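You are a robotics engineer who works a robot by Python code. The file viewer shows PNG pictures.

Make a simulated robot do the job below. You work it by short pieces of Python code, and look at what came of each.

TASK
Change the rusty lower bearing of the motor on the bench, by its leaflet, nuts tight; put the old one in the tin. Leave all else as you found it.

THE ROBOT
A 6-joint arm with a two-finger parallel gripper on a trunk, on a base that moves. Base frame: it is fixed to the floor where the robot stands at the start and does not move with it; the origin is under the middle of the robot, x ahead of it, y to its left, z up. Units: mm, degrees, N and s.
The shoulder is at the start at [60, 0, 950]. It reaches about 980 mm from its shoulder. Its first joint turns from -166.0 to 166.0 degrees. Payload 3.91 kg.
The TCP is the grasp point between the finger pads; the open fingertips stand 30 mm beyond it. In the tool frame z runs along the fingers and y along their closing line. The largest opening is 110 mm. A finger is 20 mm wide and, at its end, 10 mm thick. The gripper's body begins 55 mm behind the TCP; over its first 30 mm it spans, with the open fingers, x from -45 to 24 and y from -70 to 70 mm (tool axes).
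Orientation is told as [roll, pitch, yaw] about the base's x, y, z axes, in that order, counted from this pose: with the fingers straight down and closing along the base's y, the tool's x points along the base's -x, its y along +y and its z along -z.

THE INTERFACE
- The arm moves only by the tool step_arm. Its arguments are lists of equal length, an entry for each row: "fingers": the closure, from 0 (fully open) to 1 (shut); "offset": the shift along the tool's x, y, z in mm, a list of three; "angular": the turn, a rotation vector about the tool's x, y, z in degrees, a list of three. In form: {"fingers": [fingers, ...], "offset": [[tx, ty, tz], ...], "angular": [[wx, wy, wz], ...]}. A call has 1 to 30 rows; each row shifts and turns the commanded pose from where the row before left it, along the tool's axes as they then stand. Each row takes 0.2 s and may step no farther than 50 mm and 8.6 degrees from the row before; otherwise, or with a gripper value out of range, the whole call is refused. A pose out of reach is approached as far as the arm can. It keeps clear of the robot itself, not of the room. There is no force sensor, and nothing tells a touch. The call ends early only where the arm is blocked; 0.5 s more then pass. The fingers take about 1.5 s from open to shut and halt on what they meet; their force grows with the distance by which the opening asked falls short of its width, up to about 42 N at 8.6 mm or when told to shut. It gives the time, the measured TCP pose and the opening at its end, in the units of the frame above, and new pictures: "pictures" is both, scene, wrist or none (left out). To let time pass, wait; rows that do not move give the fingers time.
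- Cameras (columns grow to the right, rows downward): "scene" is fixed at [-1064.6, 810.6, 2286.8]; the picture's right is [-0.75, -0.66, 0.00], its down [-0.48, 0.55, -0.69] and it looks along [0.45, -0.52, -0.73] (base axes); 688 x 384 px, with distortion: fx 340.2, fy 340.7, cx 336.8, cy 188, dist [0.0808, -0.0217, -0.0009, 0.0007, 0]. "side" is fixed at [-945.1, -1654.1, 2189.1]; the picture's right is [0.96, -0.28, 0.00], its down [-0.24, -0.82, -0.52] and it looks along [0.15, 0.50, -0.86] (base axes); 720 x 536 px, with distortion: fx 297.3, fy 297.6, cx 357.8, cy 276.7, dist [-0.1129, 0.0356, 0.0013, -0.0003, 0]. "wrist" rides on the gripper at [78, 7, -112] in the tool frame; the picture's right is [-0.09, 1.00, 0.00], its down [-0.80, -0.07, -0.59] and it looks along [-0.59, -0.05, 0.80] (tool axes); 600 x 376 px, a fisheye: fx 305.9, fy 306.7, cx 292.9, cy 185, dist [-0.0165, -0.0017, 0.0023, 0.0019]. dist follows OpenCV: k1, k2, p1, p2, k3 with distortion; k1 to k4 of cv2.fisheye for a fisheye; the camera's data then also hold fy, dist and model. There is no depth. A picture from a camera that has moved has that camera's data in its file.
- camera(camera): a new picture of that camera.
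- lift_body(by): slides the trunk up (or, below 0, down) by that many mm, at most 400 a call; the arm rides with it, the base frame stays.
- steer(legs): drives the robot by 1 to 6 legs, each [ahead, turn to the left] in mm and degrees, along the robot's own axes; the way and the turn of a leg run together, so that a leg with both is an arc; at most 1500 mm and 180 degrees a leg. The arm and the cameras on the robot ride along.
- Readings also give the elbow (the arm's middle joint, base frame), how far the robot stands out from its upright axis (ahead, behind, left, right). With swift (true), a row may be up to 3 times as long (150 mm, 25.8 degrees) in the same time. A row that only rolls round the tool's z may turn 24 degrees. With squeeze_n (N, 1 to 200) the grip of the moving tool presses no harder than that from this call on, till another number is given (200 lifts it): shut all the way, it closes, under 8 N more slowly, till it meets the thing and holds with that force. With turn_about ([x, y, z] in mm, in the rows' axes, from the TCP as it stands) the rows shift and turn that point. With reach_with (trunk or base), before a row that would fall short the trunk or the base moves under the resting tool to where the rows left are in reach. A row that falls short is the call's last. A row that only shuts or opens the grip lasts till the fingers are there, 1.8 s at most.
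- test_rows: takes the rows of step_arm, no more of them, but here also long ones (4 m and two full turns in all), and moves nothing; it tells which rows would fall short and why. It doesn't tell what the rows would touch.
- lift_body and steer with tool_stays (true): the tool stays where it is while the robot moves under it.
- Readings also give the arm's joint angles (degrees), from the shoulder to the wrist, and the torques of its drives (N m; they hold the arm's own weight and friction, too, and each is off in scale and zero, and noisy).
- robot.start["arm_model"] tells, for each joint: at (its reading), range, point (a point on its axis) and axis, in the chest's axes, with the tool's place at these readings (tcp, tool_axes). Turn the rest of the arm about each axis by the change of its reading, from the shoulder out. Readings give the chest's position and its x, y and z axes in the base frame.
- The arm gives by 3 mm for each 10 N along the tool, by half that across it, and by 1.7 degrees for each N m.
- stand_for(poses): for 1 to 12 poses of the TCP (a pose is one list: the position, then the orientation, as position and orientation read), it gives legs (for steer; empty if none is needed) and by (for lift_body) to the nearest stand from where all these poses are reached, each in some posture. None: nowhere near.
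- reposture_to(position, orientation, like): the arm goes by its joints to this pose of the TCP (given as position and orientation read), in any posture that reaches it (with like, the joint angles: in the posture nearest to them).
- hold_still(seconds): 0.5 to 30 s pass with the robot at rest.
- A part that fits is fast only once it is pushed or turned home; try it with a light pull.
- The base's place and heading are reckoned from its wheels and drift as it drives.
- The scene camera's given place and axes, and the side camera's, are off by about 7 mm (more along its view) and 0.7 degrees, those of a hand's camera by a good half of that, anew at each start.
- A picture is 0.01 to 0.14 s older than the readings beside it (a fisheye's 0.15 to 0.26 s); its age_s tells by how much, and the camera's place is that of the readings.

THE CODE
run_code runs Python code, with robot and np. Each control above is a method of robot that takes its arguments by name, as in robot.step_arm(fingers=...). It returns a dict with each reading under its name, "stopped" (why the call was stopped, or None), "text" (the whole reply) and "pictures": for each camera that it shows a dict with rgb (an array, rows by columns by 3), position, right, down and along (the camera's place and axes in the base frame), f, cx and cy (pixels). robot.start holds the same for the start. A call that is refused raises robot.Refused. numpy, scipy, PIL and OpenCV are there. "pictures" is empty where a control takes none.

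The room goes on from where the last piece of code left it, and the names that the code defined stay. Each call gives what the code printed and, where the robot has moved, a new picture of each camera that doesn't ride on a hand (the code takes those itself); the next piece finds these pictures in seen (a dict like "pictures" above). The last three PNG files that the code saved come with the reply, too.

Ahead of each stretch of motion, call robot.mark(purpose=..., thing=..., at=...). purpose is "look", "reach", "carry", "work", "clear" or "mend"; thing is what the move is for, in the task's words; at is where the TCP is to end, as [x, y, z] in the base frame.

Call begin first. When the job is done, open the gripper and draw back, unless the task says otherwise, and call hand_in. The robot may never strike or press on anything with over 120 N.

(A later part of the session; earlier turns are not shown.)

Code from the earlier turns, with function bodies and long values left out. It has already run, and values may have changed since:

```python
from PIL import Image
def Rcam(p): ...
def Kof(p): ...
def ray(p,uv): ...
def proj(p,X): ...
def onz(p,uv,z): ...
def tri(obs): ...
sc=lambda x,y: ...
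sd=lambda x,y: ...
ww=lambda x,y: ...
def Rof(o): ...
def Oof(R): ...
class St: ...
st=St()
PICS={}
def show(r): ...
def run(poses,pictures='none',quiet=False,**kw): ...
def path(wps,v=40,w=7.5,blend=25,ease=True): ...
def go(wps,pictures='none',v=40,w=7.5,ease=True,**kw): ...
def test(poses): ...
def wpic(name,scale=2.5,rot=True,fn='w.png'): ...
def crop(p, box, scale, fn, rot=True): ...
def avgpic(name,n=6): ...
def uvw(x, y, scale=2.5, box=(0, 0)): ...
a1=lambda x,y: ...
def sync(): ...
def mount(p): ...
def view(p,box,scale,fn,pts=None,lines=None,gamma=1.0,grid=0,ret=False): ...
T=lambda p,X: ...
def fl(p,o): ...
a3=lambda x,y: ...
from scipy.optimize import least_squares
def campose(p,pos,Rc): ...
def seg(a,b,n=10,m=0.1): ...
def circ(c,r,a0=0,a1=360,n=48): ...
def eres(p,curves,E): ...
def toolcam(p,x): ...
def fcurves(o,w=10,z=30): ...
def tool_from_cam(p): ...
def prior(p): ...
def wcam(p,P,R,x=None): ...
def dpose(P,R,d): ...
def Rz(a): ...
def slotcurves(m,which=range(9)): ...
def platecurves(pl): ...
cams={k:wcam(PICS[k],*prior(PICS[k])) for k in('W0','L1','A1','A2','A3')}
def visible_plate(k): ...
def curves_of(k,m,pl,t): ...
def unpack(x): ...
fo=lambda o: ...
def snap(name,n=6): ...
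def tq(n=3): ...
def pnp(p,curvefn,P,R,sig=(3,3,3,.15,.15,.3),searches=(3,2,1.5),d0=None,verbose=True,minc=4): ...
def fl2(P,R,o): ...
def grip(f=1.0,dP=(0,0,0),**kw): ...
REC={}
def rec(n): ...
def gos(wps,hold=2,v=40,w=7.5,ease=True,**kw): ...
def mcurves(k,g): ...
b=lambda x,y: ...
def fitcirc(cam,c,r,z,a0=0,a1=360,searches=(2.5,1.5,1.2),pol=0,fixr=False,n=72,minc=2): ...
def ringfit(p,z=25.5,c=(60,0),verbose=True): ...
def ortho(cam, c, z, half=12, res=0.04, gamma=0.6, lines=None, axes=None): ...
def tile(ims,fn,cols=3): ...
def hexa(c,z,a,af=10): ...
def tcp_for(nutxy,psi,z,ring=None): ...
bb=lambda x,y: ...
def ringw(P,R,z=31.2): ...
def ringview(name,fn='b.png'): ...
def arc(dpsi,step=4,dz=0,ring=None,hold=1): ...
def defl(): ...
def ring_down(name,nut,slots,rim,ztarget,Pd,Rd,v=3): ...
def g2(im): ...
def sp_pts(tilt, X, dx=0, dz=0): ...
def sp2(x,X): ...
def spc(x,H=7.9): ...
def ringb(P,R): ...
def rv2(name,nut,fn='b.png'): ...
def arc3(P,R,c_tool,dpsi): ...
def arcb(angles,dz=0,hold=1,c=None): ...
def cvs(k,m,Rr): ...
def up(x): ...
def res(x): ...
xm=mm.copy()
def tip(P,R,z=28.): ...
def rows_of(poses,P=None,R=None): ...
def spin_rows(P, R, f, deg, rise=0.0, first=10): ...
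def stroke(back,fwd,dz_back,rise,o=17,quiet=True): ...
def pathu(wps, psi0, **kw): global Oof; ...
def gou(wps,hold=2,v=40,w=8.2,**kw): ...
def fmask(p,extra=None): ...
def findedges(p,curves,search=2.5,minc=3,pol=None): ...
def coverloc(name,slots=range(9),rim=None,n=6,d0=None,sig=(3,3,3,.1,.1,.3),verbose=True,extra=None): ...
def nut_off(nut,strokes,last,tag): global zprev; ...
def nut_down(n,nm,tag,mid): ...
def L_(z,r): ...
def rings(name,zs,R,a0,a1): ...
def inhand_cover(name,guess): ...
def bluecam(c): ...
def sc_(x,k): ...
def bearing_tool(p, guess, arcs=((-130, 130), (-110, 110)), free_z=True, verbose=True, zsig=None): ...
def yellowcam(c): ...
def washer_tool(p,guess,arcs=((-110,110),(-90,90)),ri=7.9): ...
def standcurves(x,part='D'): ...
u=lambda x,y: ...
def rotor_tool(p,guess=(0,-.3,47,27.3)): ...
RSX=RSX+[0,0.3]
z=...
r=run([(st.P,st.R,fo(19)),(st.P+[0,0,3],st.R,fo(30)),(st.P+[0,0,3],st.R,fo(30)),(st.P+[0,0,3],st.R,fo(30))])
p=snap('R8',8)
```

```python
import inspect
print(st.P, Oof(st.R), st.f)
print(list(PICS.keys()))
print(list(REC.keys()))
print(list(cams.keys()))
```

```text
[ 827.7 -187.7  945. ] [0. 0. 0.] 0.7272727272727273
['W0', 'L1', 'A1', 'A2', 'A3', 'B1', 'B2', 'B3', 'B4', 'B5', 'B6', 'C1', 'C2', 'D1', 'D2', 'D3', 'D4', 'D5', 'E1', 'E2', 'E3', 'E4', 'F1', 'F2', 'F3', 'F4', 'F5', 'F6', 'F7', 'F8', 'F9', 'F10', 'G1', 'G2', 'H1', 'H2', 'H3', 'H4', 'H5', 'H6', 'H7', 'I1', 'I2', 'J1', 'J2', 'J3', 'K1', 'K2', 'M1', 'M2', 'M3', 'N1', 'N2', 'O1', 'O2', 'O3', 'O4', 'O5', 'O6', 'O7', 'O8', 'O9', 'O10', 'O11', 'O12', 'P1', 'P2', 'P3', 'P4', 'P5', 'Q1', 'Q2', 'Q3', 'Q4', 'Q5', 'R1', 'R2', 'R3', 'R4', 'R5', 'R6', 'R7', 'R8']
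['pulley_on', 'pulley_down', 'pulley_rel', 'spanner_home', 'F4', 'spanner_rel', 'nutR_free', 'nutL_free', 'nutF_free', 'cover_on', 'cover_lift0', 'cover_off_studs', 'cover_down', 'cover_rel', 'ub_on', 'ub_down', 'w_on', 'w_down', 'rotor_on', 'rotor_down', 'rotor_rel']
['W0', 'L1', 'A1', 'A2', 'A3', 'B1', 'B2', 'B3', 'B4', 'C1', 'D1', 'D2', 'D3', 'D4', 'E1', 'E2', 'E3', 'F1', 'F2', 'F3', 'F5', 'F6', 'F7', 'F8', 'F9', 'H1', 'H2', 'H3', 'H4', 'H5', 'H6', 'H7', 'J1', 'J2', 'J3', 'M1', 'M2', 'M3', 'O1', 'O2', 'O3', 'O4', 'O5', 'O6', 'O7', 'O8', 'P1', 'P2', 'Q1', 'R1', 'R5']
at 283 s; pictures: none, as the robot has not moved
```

```python
for n in ['R4','R5','R6']:
    p=PICS[n]; print(n,p['cmdP'],Oof(p['cmdR']))
ims=[view(PICS[n],(0,0,600,376),1.6,None,ret=True,gamma=0.8) for n in ['R3','R4','R5']]
W=Image.new('RGB',(960,602*2))
W.paste(ims[1],(0,0));W.paste(ims[2],(0,602));W.save('a.png')
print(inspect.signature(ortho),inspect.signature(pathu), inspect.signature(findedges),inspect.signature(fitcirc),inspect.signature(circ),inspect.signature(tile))
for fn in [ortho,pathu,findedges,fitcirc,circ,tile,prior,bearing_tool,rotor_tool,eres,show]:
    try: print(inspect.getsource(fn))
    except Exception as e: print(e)
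```

```text
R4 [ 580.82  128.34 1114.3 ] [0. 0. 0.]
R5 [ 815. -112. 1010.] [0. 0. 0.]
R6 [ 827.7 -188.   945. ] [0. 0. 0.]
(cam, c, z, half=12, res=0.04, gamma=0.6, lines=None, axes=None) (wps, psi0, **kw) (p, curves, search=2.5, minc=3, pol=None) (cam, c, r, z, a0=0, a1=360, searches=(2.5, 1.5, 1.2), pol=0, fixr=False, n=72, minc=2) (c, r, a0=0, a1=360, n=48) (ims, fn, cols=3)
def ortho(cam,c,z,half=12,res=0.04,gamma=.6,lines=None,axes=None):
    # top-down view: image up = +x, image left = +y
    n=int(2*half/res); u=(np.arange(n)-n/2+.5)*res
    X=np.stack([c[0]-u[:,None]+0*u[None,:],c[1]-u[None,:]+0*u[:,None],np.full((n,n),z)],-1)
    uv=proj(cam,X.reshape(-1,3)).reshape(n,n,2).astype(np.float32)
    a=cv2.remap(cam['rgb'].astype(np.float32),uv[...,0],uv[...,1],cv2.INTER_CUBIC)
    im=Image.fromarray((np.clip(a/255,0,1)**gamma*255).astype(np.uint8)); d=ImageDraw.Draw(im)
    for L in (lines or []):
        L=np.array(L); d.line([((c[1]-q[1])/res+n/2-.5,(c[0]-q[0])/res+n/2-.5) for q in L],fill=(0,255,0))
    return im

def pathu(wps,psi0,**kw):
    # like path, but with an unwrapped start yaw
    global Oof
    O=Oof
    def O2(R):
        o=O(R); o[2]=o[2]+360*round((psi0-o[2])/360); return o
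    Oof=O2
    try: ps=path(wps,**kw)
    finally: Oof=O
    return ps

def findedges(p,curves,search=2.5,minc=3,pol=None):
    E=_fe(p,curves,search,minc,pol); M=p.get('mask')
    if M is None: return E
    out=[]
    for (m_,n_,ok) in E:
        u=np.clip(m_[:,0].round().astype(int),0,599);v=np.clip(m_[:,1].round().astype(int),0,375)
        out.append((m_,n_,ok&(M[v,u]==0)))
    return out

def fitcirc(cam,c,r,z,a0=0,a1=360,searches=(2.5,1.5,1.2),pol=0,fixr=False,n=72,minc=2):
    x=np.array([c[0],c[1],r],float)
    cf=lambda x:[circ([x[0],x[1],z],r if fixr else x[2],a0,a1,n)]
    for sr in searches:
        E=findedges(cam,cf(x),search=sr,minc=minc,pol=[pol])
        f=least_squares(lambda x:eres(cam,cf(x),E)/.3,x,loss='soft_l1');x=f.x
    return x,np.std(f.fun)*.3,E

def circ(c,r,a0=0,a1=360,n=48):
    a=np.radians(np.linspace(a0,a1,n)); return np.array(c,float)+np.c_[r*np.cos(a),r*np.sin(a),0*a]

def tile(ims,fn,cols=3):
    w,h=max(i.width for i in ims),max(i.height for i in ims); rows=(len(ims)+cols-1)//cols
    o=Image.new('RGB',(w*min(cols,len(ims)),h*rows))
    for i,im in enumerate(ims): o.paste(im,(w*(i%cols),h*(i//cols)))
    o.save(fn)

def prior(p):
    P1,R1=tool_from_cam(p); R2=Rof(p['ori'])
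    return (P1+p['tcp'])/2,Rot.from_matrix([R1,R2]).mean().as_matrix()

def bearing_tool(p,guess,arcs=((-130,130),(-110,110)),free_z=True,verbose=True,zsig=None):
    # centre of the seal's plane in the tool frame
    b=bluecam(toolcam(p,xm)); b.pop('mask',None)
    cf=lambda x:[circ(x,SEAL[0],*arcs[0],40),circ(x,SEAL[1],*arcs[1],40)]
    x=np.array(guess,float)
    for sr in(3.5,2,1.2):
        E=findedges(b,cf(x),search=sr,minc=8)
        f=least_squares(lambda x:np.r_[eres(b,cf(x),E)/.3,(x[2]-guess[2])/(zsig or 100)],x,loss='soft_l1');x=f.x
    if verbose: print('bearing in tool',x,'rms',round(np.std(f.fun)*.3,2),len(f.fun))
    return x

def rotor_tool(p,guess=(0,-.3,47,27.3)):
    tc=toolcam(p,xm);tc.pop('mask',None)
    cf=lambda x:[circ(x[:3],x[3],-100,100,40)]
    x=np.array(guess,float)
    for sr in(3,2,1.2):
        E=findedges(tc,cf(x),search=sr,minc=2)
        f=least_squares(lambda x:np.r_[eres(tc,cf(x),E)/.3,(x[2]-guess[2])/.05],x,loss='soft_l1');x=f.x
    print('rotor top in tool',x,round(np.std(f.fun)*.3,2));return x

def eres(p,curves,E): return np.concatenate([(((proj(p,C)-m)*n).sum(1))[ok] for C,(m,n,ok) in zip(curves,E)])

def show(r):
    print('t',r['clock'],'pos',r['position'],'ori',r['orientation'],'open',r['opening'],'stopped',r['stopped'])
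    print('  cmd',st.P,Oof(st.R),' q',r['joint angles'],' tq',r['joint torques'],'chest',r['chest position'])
at 283 s; pictures: a.png
```

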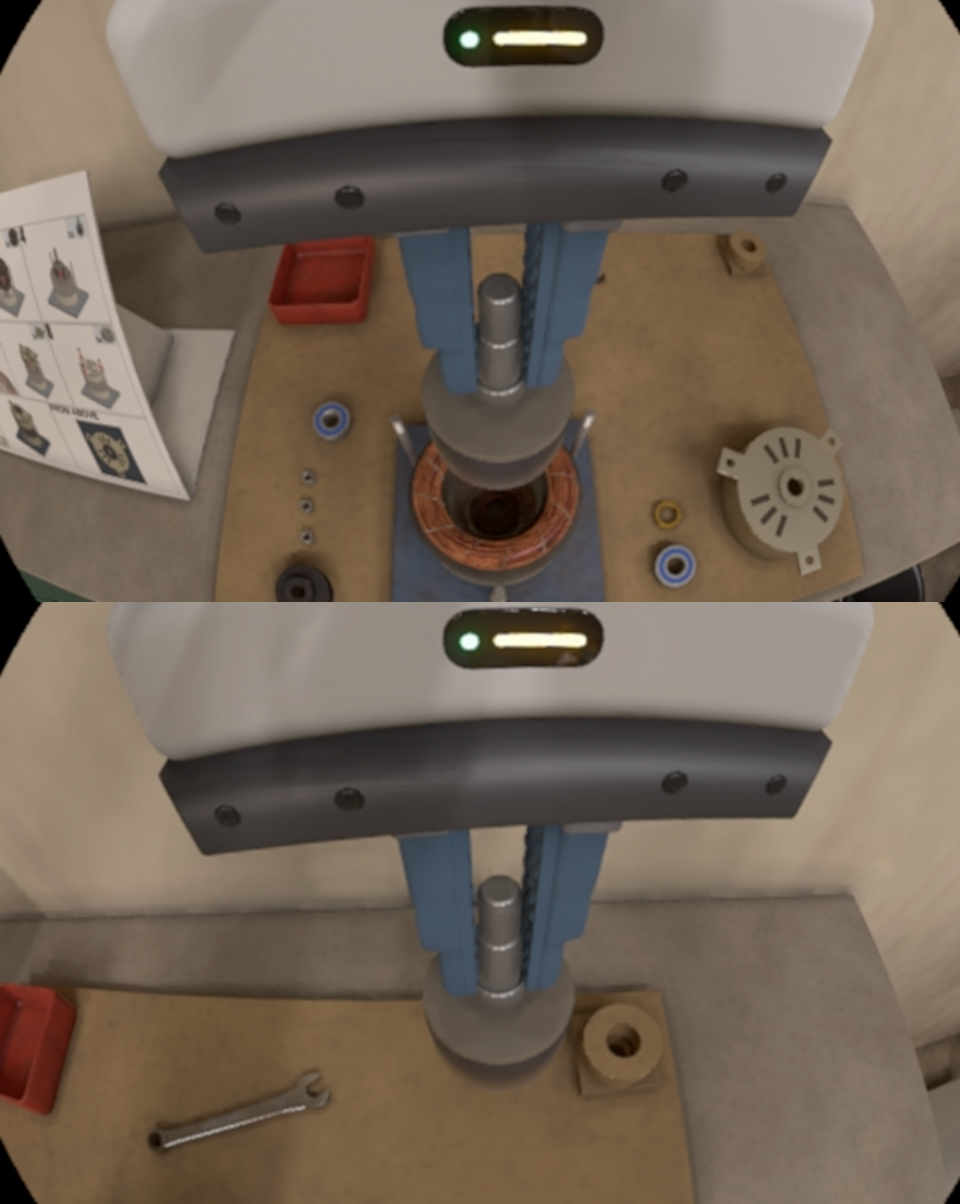

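```python
p=PICS['L1']; print(p['rgb'].shape)
view(p,(0,0,600,376),2,'a.png',gamma=0.9)
im=view(PICS['R4'],(230,220,390,376),6,None,ret=True,gamma=0.7); im.save('b.png')
```

```text
(376, 600, 3)
at 283 s; pictures: a.png, b.png
```

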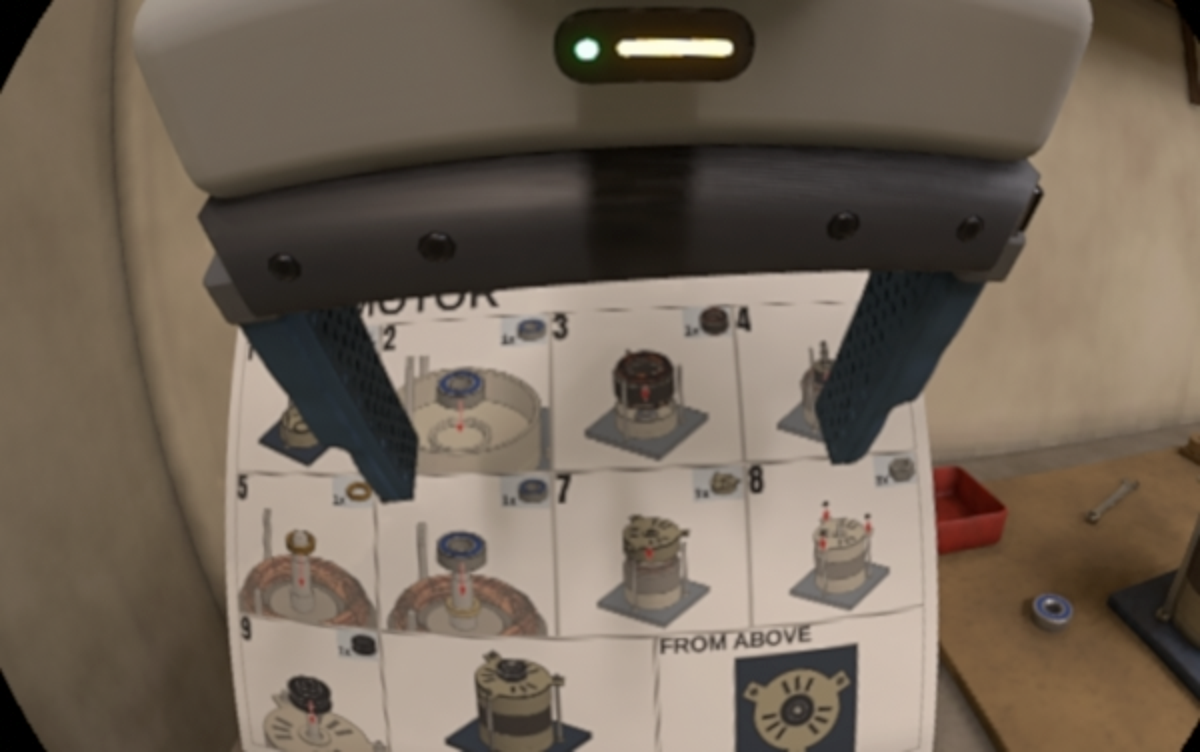

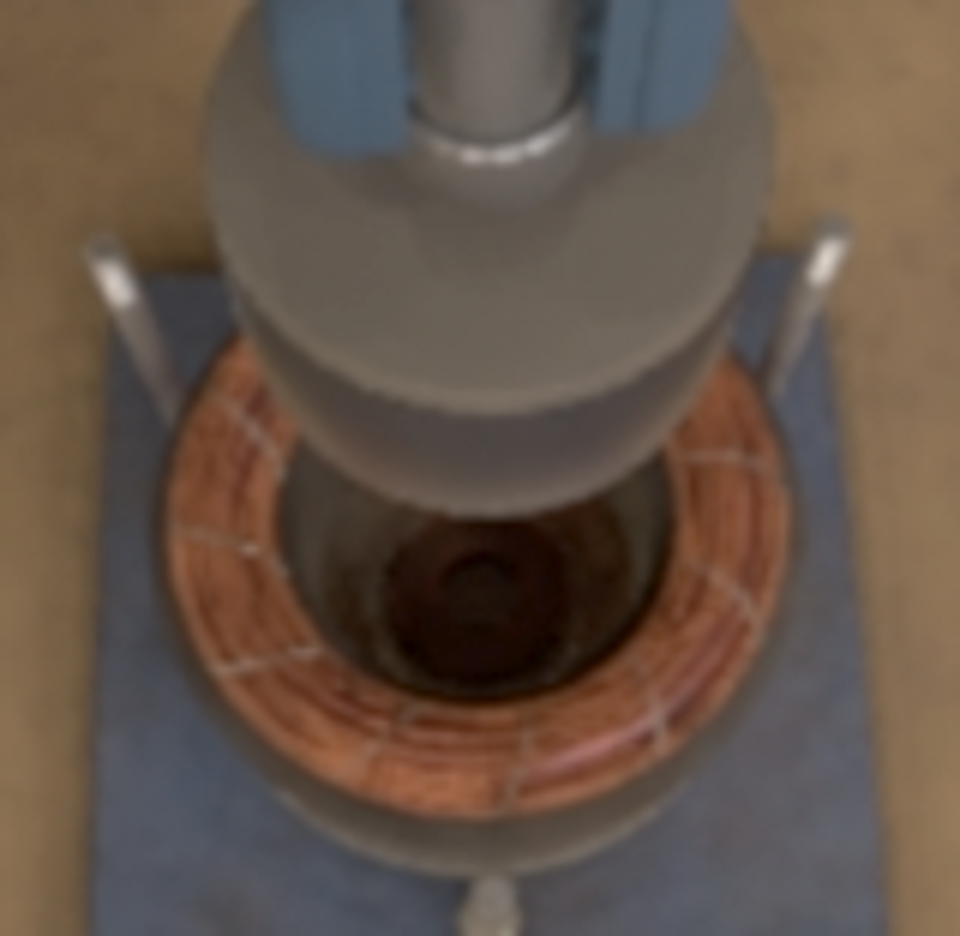

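```python
robot.mark(purpose="clear",thing="rotor",at=[827.7,-187.7,1000])
r=gou([((827.7,-187.7,1002),None,fo(40),40)],hold=0)
robot.mark(purpose="reach",thing="stator",at=[580.7,128.5,1008])
r=gou([((790,-140,1025),None,fo(60),45),((620,80,1025),None,0.0,45),((580.7,128.5,1008),None,0.0,25)],hold=3)
p=snap('S1'); 
view(p,(0,0,600,376),2,'a.png',gamma=0.8)
```

```text
t 284.0 pos [827.2, -186.7, 1002.3] ori [0.1, 0.0, -0.1] open 40.3 stopped None
  cmd [ 827.7 -187.7 1002. ] [0. 0. 0.]  q [16.3, 42.4, 0.0, 55.3, 0.1, 82.2, -16.2]  tq [0.28, -29.51, -0.04, -9.41, 0.02, 0.16, 0.03] chest [124.9, -0.1, 949.8]
t 287.1 pos [579.5, 128.0, 1007.1] ori [-0.1, -0.2, 0.0] open 109.8 stopped None
  cmd [ 580.7  128.5 1008. ] [0. 0. 0.]  q [-18.0, 4.1, 0.0, 112.7, -0.1, 63.0, 17.9]  tq [0.64, -13.31, -0.03, -9.32, 0.14, 0.14, 0.02] chest [124.8, -0.1, 949.8]
at 287 s; pictures: scene, side, a.png
```

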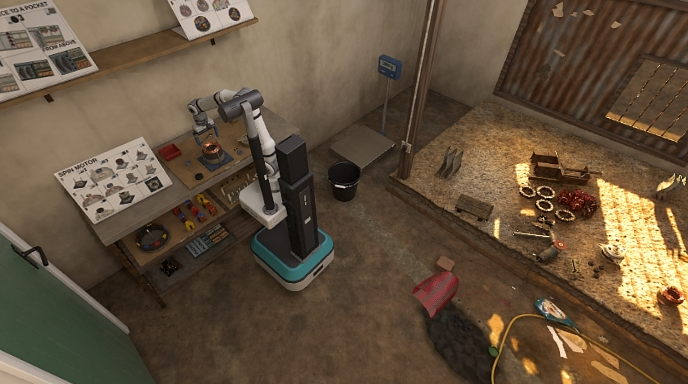

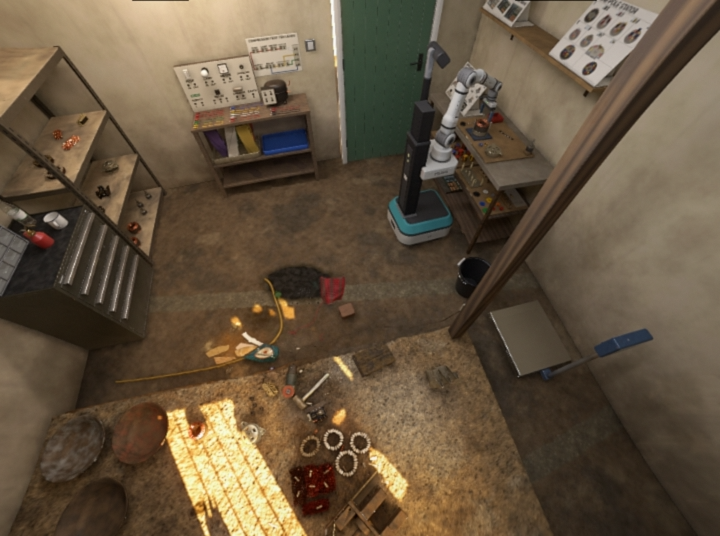

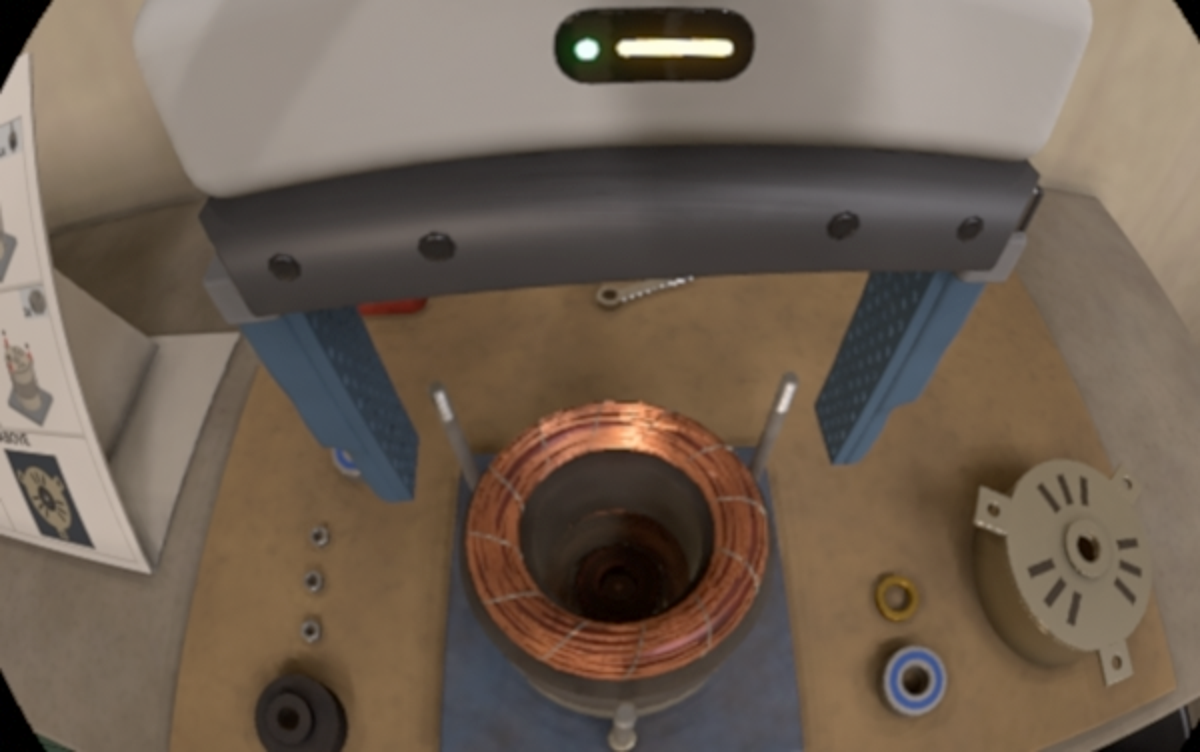

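```python
p=PICS['S1']; P,R=prior(p); print(P,Oof(R))
cam=wcam(p,P,R); cams['S1']=cam
c=np.array([579.2,128.6])
L=[circ([*c,919.5],55.3),circ([*c,878.5],55.3,120,240),circ([*c,927],48),circ([*c,919.5],28.5,-90,90),circ([*c,878.5],28.5,-60,60)]
im1=view(cam,(210,180,410,376),5,None,ret=True,gamma=0.6)
im2=view(cam,(210,180,410,376),5,None,ret=True,gamma=0.6,lines=L)
im1.save('a.png');im2.save('b.png')
for n in ['O11','O12','P5','Q5','Q4','P1']:
    print(n,PICS[n]['cmdP'],Oof(PICS[n]['cmdR']))
```

```text
[ 579.65  127.35 1007.27] [-0.07 -0.23  0.04]
O11 [ 561.4  -134.37  866.5 ] [  0.     0.   -63.25]
O12 [ 561.4  -134.37  865.8 ] [  0.     0.   -63.25]
P5 [517.   -8.  862.3] [0. 0. 0.]
Q5 [562.  -12.  861.6] [0. 0. 0.]
Q4 [562.  -12.  861.6] [0. 0. 0.]
P1 [ 574.   30. 1025.] [0. 0. 0.]
at 287 s; pictures: a.png, b.png
```

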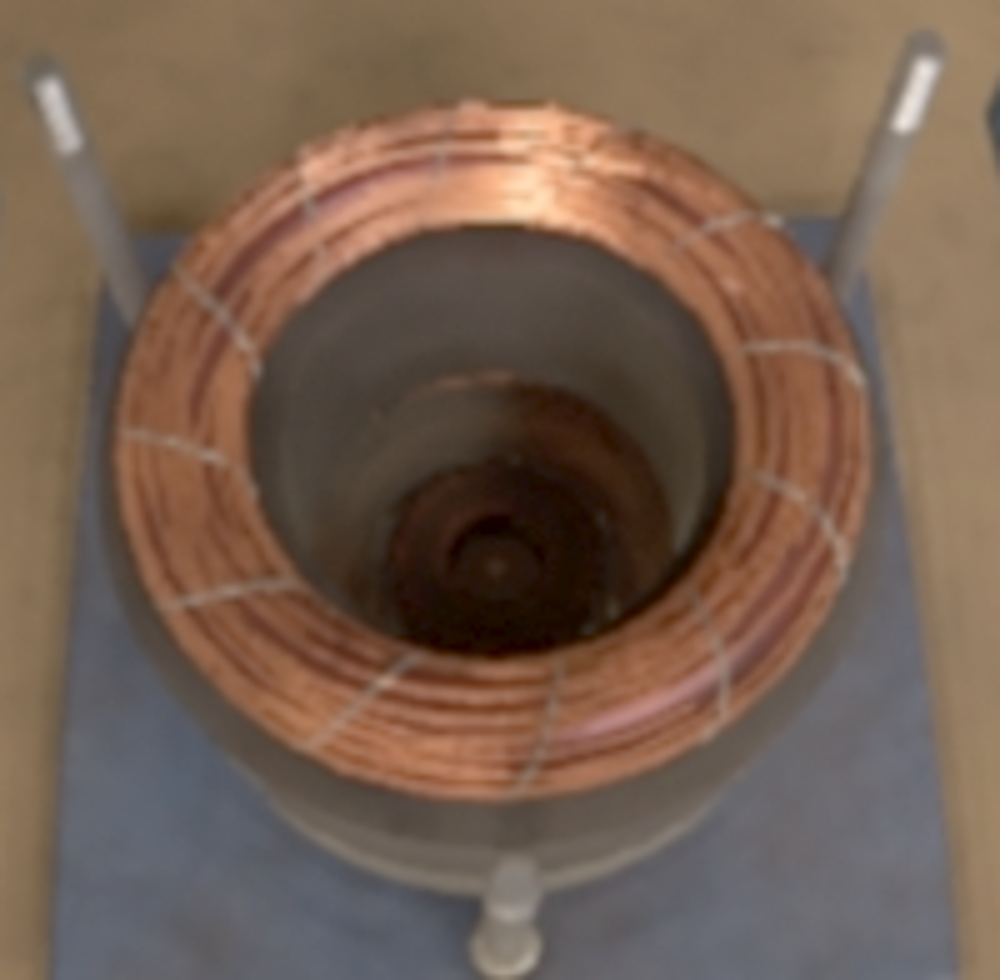

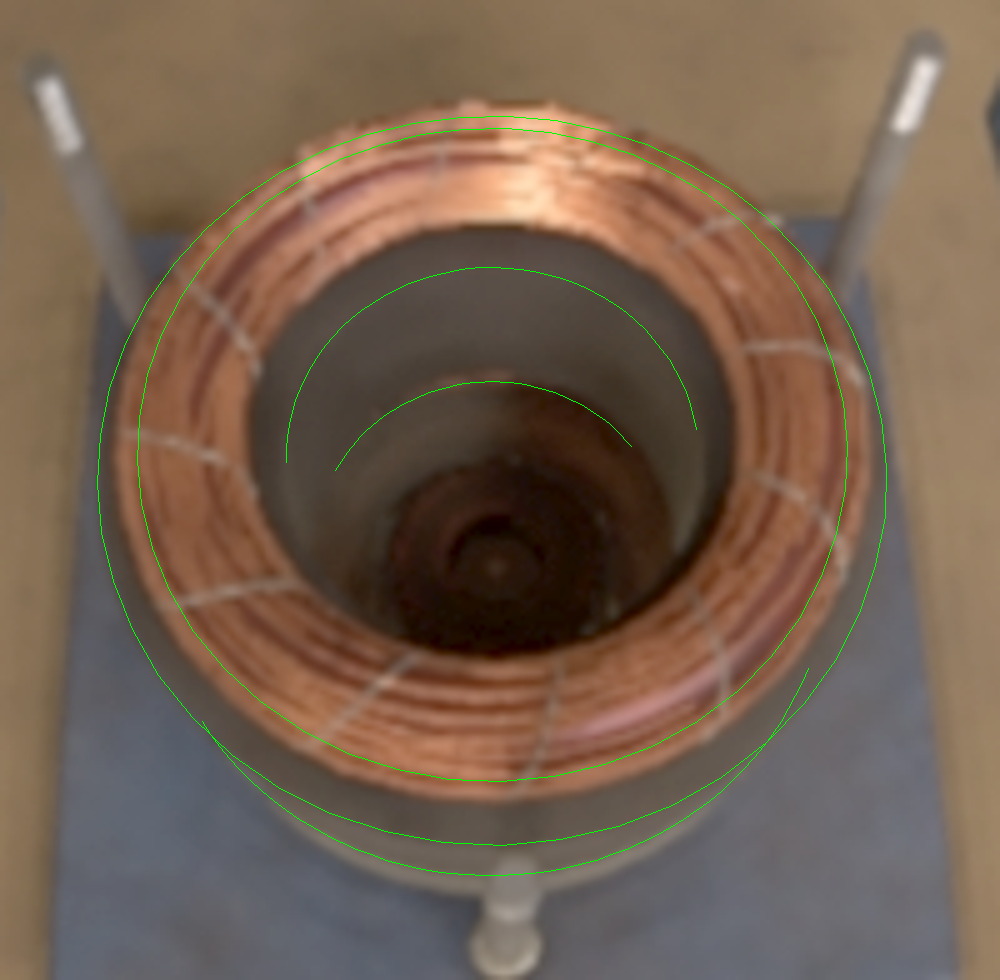

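```python
ims=[]
for n in ['P5','Q5']:
    p=PICS[n]; P,R=prior(p); cam=wcam(p,P,R)
    L=[circ([*c,919.5],55.3,180,360),circ([*c,878.5],55.3,180,360),circ([*c,927],50.5,160,360)]
    ims.append(view(cam,(0,60,200,330),3,None,ret=True,gamma=0.6))
    ims.append(view(cam,(0,60,200,330),3,None,ret=True,gamma=0.6,lines=L))
tile(ims[:2],'a.png',2); tile(ims[2:],'b.png',2)
p=PICS['P1']; P,R=prior(p); cam=wcam(p,P,R)
view(cam,(80,160,320,376),4,'c.png',gamma=0.6)
```

```text
at 287 s; pictures: a.png, b.png, c.png
```

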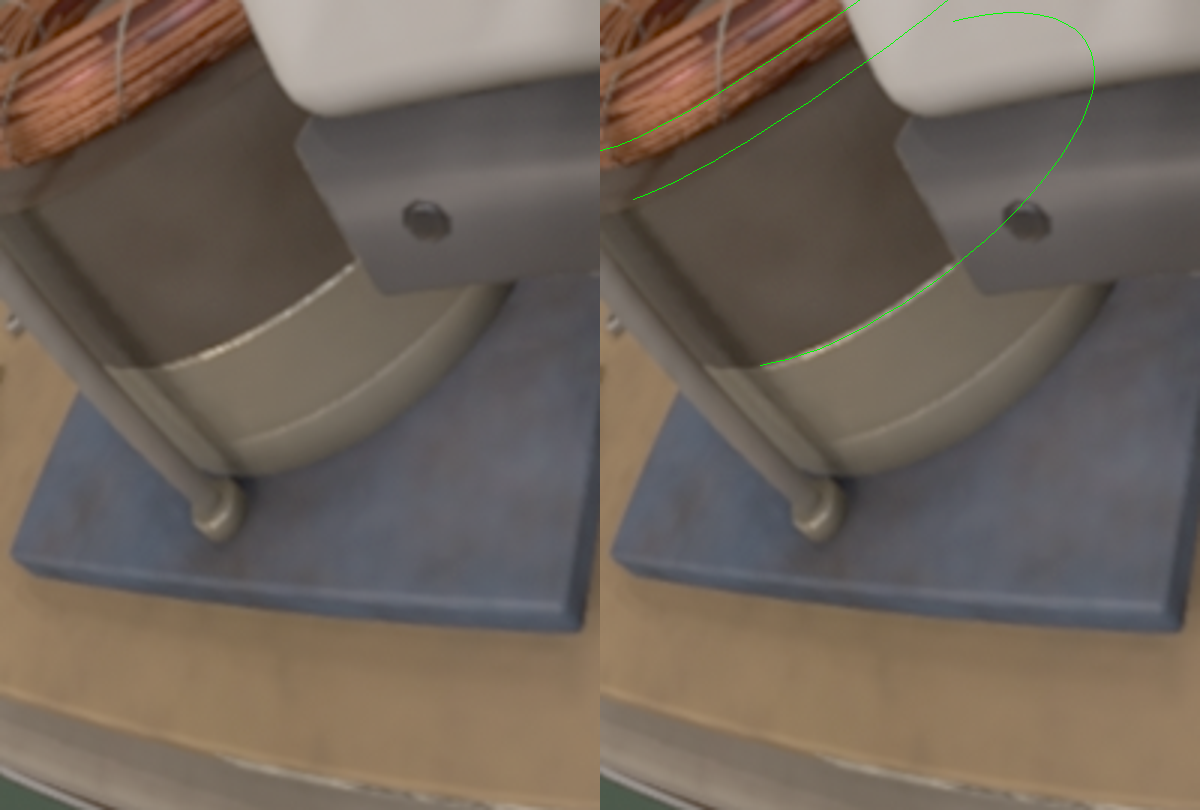

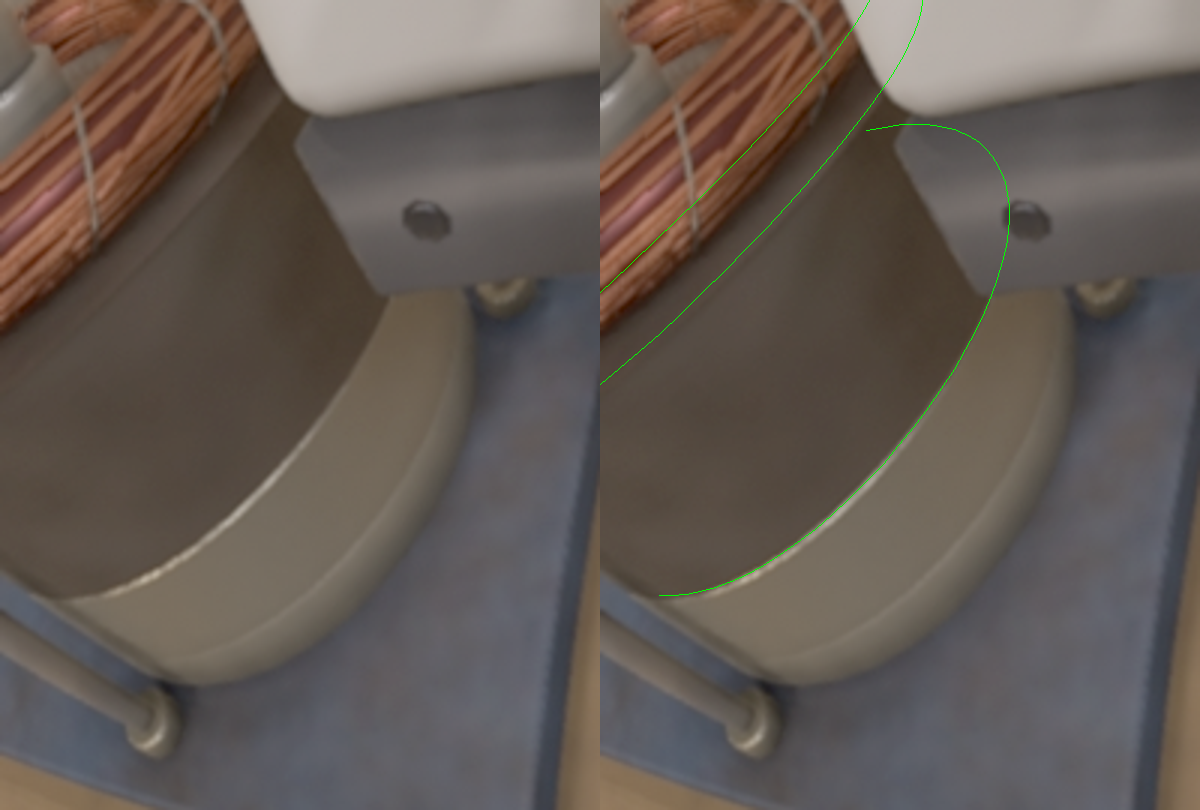

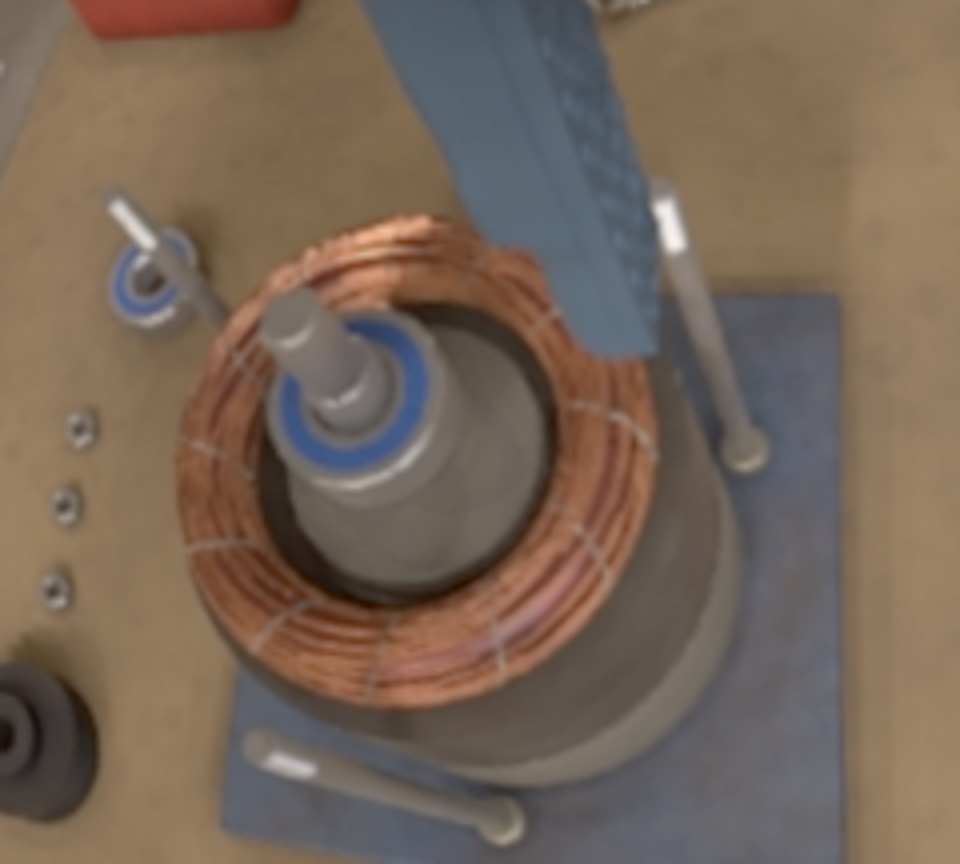

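```python
def redcam(cam):
    c=dict(cam); a=cam['rgb'].astype(float)
    g=np.clip((a[...,0]-a[...,1])/(a.sum(2)+30)*1200,0,255)
    c['rgb']=np.repeat(g[...,None],3,2).astype(np.uint8); c.pop('gray',None); c.pop('mask',None); c.pop('avg',None)
    return c
```

```text
at 287 s; pictures: none, as the robot has not moved
```

```python
def redcam(cam):
    q=dict(cam); a=cam['rgb'].astype(float)
    g=np.clip((a[...,0]-a[...,1])/(a.sum(2)+30)*1200,0,255)
    q['rgb']=np.stack([g]*3,-1); q.pop('_f',None); q.pop('mask',None); return q
def coil_tool(p,guess,ao=(-180,180),ai=(-180,180),fixr=None):
    b=redcam(toolcam(p,xm)); x=np.array(guess,float)  # x,y,z,Rout,Rin
    cf=lambda x:[circ(x[:3],x[3],*ao,90),circ(x[:3],x[4],*ai,70)]
    for sr in(4,2.5,1.5):
        E=findedges(b,cf(x),search=sr,minc=8)
        f=least_squares(lambda x:np.r_[eres(b,cf(x),E)/.4,(x[2]-guess[2])/.1],x,loss='soft_l1');x=f.x
    print('coil in tool',x,'rms',round(np.std(f.fun)*.4,2),len(f.fun)); return x,cf(x)
x,L=coil_tool(PICS['S1'],(0,0,80,50.5,32))
view(toolcam(PICS['S1'],xm),(210,180,410,376),5,'a.png',lines=L,gamma=.7)
```

```text
coil in tool [ 0.14  1.45 80.   51.7  31.69] rms 0.62 138
at 287 s; pictures: a.png
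```

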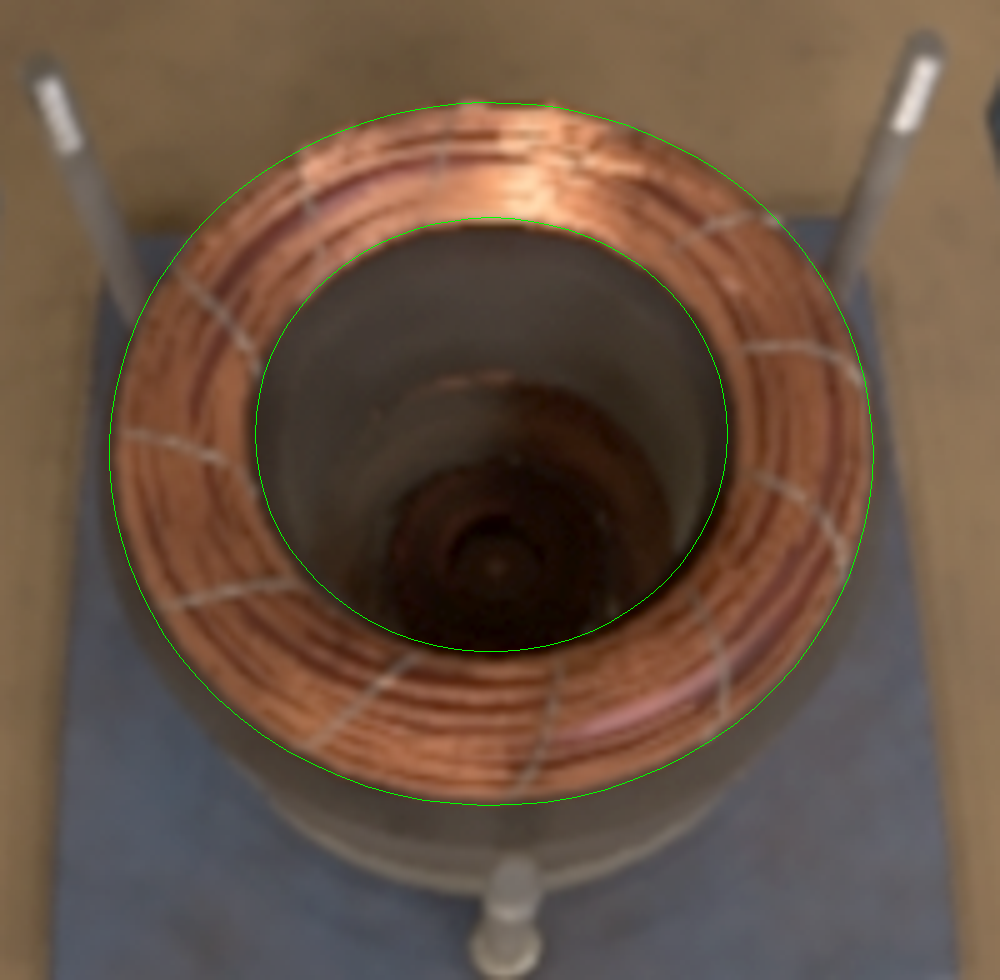

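```python
robot.mark(purpose="reach",thing="stator",at=[580.7,129.3,950.8])
r=gou([((580.7,129.3,975),None,0.0,25),((580.7,129.3,950.8),None,0.0,10)],hold=3)
p=snap('S2'); x,L=coil_tool(p,(0,0,23.5,51.5,32),ao=(-60,60),ai=(-180,180))
view(toolcam(p,xm),(150,100,470,376),3.5,'a.png',lines=L,gamma=.7)
```

```text
t 288.8 pos [579.1, 129.5, 950.1] ori [-0.1, -0.2, 0.0] open 109.8 stopped None
  cmd [580.7 129.3 950.8] [0. 0. 0.]  q [-18.1, 7.7, 0.0, 117.9, -0.1, 54.2, 18.1]  tq [0.38, -15.33, -0.29, -8.7, 0.04, 0.13, 0.05] chest [124.8, -0.1, 949.8]
coil in tool [ 0.6   0.23 23.5  50.6  31.54] rms 0.6 140
at 289 s; pictures: scene, side, a.png
```

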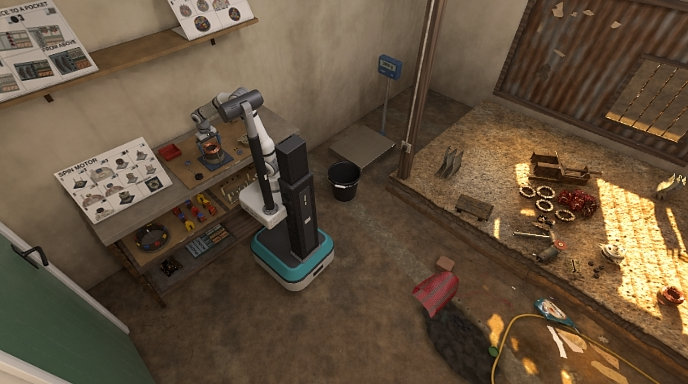

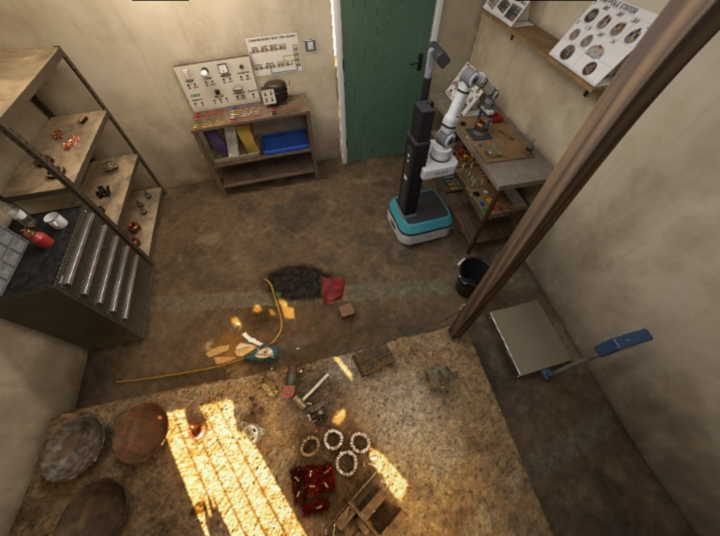

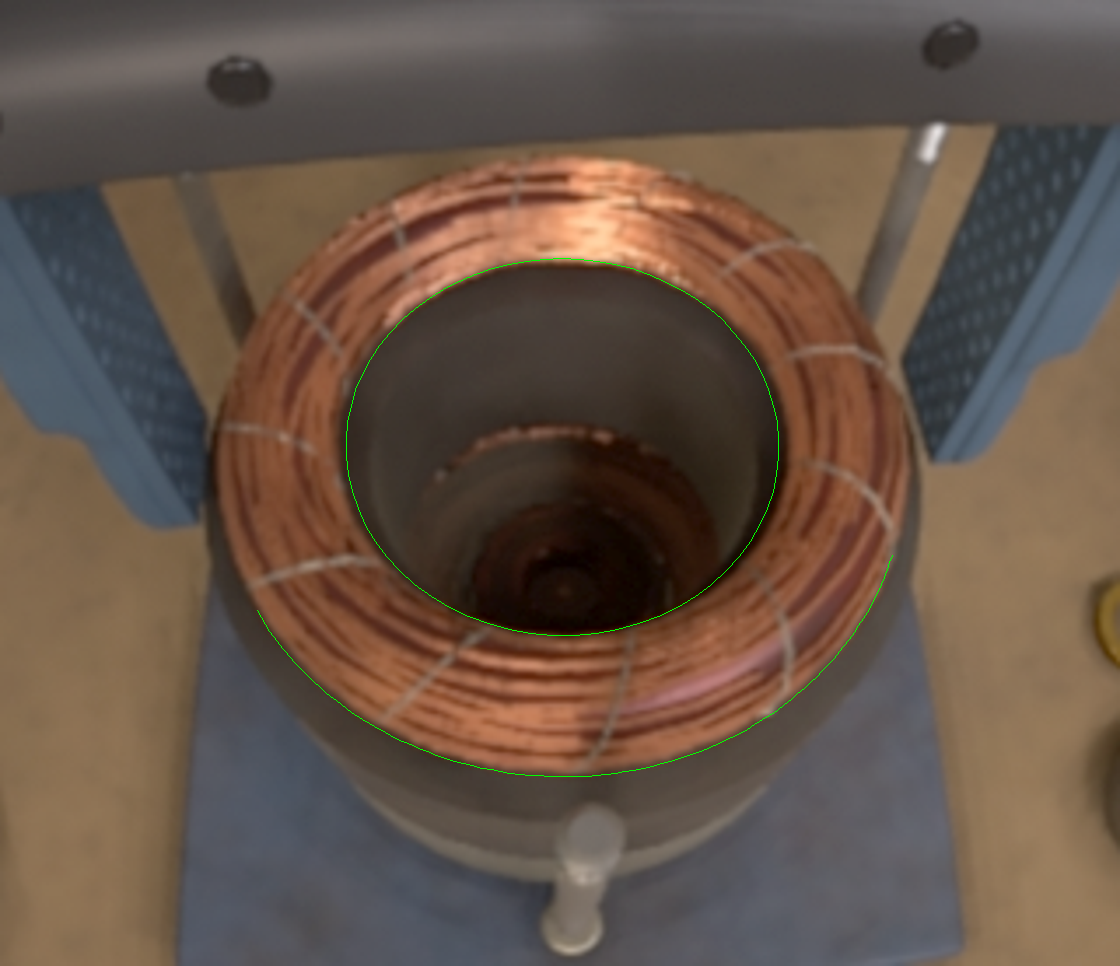

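```python
r=grip(1.0,squeeze_n=200); r=run([(st.P,st.R,1.0)]*2); rec('stator_on'); snap('S3')
robot.mark(purpose="carry",thing="stator",at=[580.7,129.3,963])
r=gou([((580.7,129.3,963),None,1.0,4)],hold=3)
p=snap('S4'); x,L=coil_tool(p,(0,0,23.5,51.5,32),ao=(-60,60),ai=(-180,180))
tile([view(toolcam(PICS[n],xm),(150,100,470,376),2.4,None,ret=True,lines=L,gamma=.7) for n in ('S3','S4')],'a.png',2)
```

```text
t 290.0 pos [579.2, 129.7, 950.1] ori [-0.1, -0.2, 0.0] open 101.5 stopped None
  cmd [580.7 129.3 950.8] [0. 0. 0.]  q [-18.2, 7.8, 0.0, 117.9, -0.1, 54.1, 18.1]  tq [0.18, -14.62, -0.26, -8.16, 0.01, -0.02, 0.07] chest [124.8, -0.1, 949.8]
t 290.5 pos [579.2, 129.7, 950.1] ori [-0.1, -0.2, 0.0] open 101.5 stopped None
  cmd [580.7 129.3 950.8] [0. 0. 0.]  q [-18.2, 7.8, 0.0, 117.9, -0.1, 54.1, 18.1]  tq [0.41, -14.71, -0.26, -8.21, 0.05, -0.01, 0.03] chest [124.8, -0.1, 949.8]
t 292.2 pos [580.0, 130.3, 962.1] ori [-0.1, -0.1, 0.0] open 101.5 stopped None
  cmd [580.7 129.3 963. ] [0. 0. 0.]  q [-18.2, 6.8, 0.0, 116.9, -0.1, 56.1, 18.1]  tq [0.27, -22.98, -0.07, -14.41, 0.0, 0.04, 0.04] chest [126.2, 1.0, 951.0]
coil in tool [ 0.54 -0.22 23.5  50.82 31.6 ] rms 0.54 135
at 292 s; pictures: scene, side, a.png
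```

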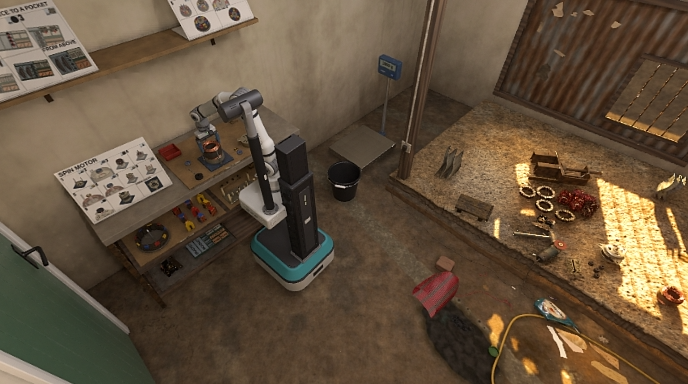

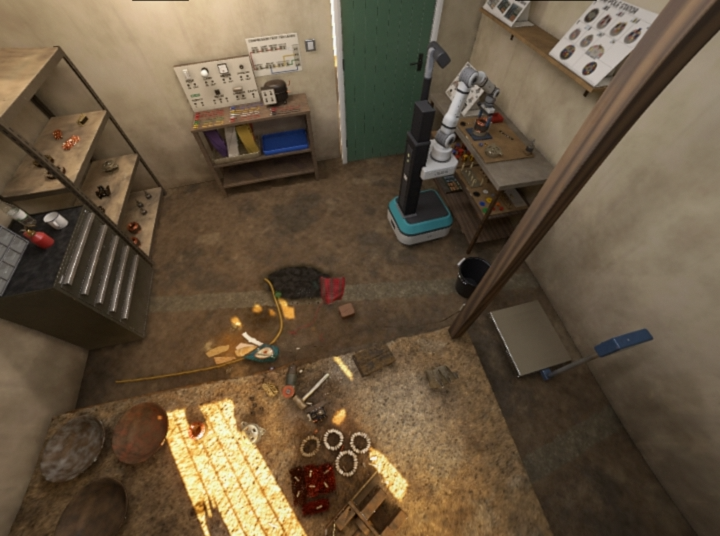

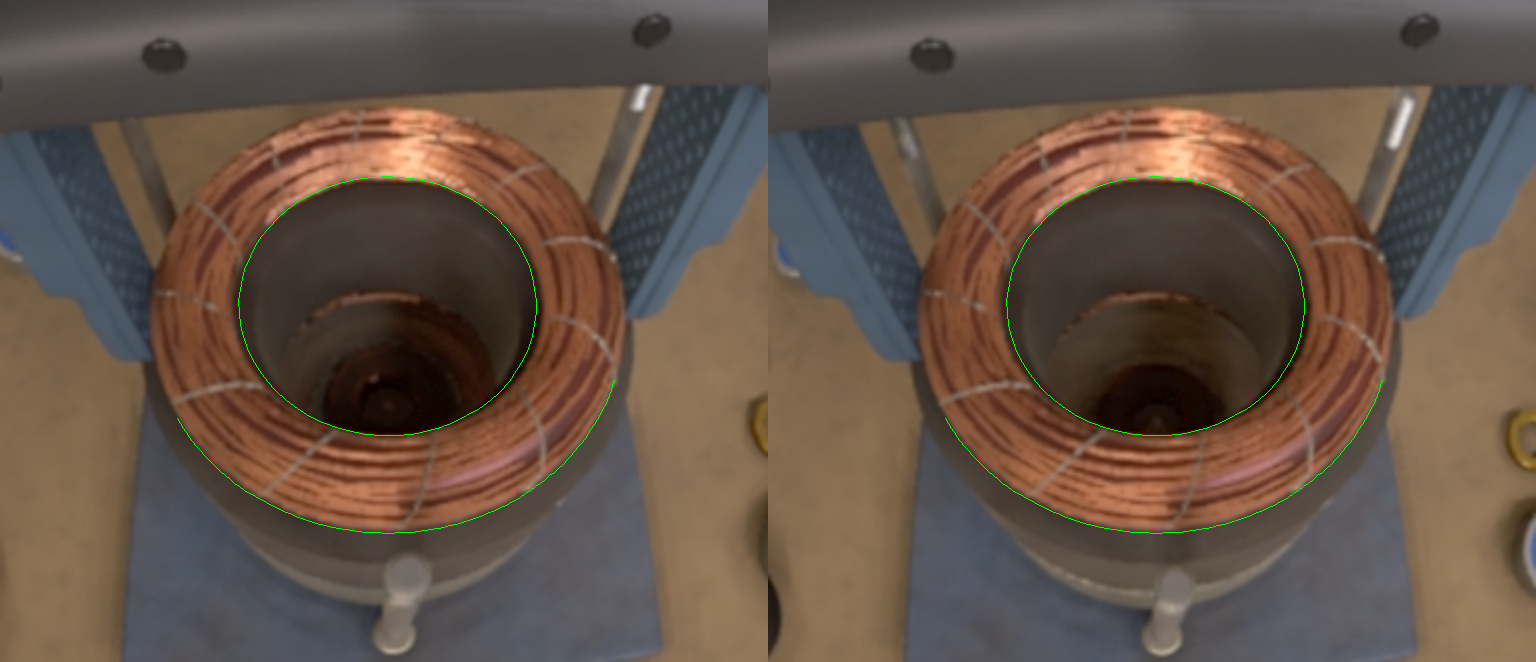

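```python
robot.mark(purpose="carry",thing="stator",at=[690,-60,919])
r=gou([((580.7,129.3,1000),None,1.0,12),((580.7,129.3,1074),None,1.0,22)],hold=2)
p=snap('S5'); x,L=coil_tool(p,(0,0,23.5,51.5,32),ao=(-60,60),ai=(-180,180))
ok=abs(x[3]-50.8)<0.5 and abs(x[0]-0.55)<1.0 and r['opening']>101
print(ok)
if ok:
    r=gou([((668,-22,1070),None,1.0,28),((690,-60,1020),None,1.0,28),((690,-60,960),None,1.0,24),((690,-60,929),None,1.0,10)],hold=3)
    p=snap('S6'); x,L=coil_tool(p,(0,0,23.5,51.5,32),ao=(-60,60),ai=(-180,180))
    tile([view(toolcam(PICS[n],xm),(0,0,600,376),1.6,None,ret=True,gamma=.7) for n in ('S5','S6')],'a.png',1)
```

```text
t 295.0 pos [578.8, 128.1, 1073.6] ori [-0.1, -0.1, 0.0] open 101.5 stopped None
  cmd [ 580.7  129.3 1074. ] [0. 0. 0.]  q [-18.1, 1.5, 0.0, 105.0, -0.1, 73.3, 18.0]  tq [0.33, -22.11, -0.22, -16.14, 0.04, 0.01, 0.04] chest [126.1, 1.0, 951.0]
coil in tool [ 0.91 -0.1  23.5  50.53 31.52] rms 0.56 151
True
t 299.4 pos [688.7, -59.8, 929.9] ori [-0.1, -0.1, 0.0] open 101.5 stopped None
  cmd [690. -60. 929.] [0. 0. 0.]  q [6.8, 20.9, 0.0, 103.1, 0.1, 55.8, -7.0]  tq [-0.27, -30.73, -0.46, -14.58, 0.02, 0.05, 0.08] chest [126.5, 0.7, 951.0]
coil in tool [ 0.62 -0.2  23.5  50.66 31.51] rms 0.58 137
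at 299 s; pictures: scene, side, a.png
```

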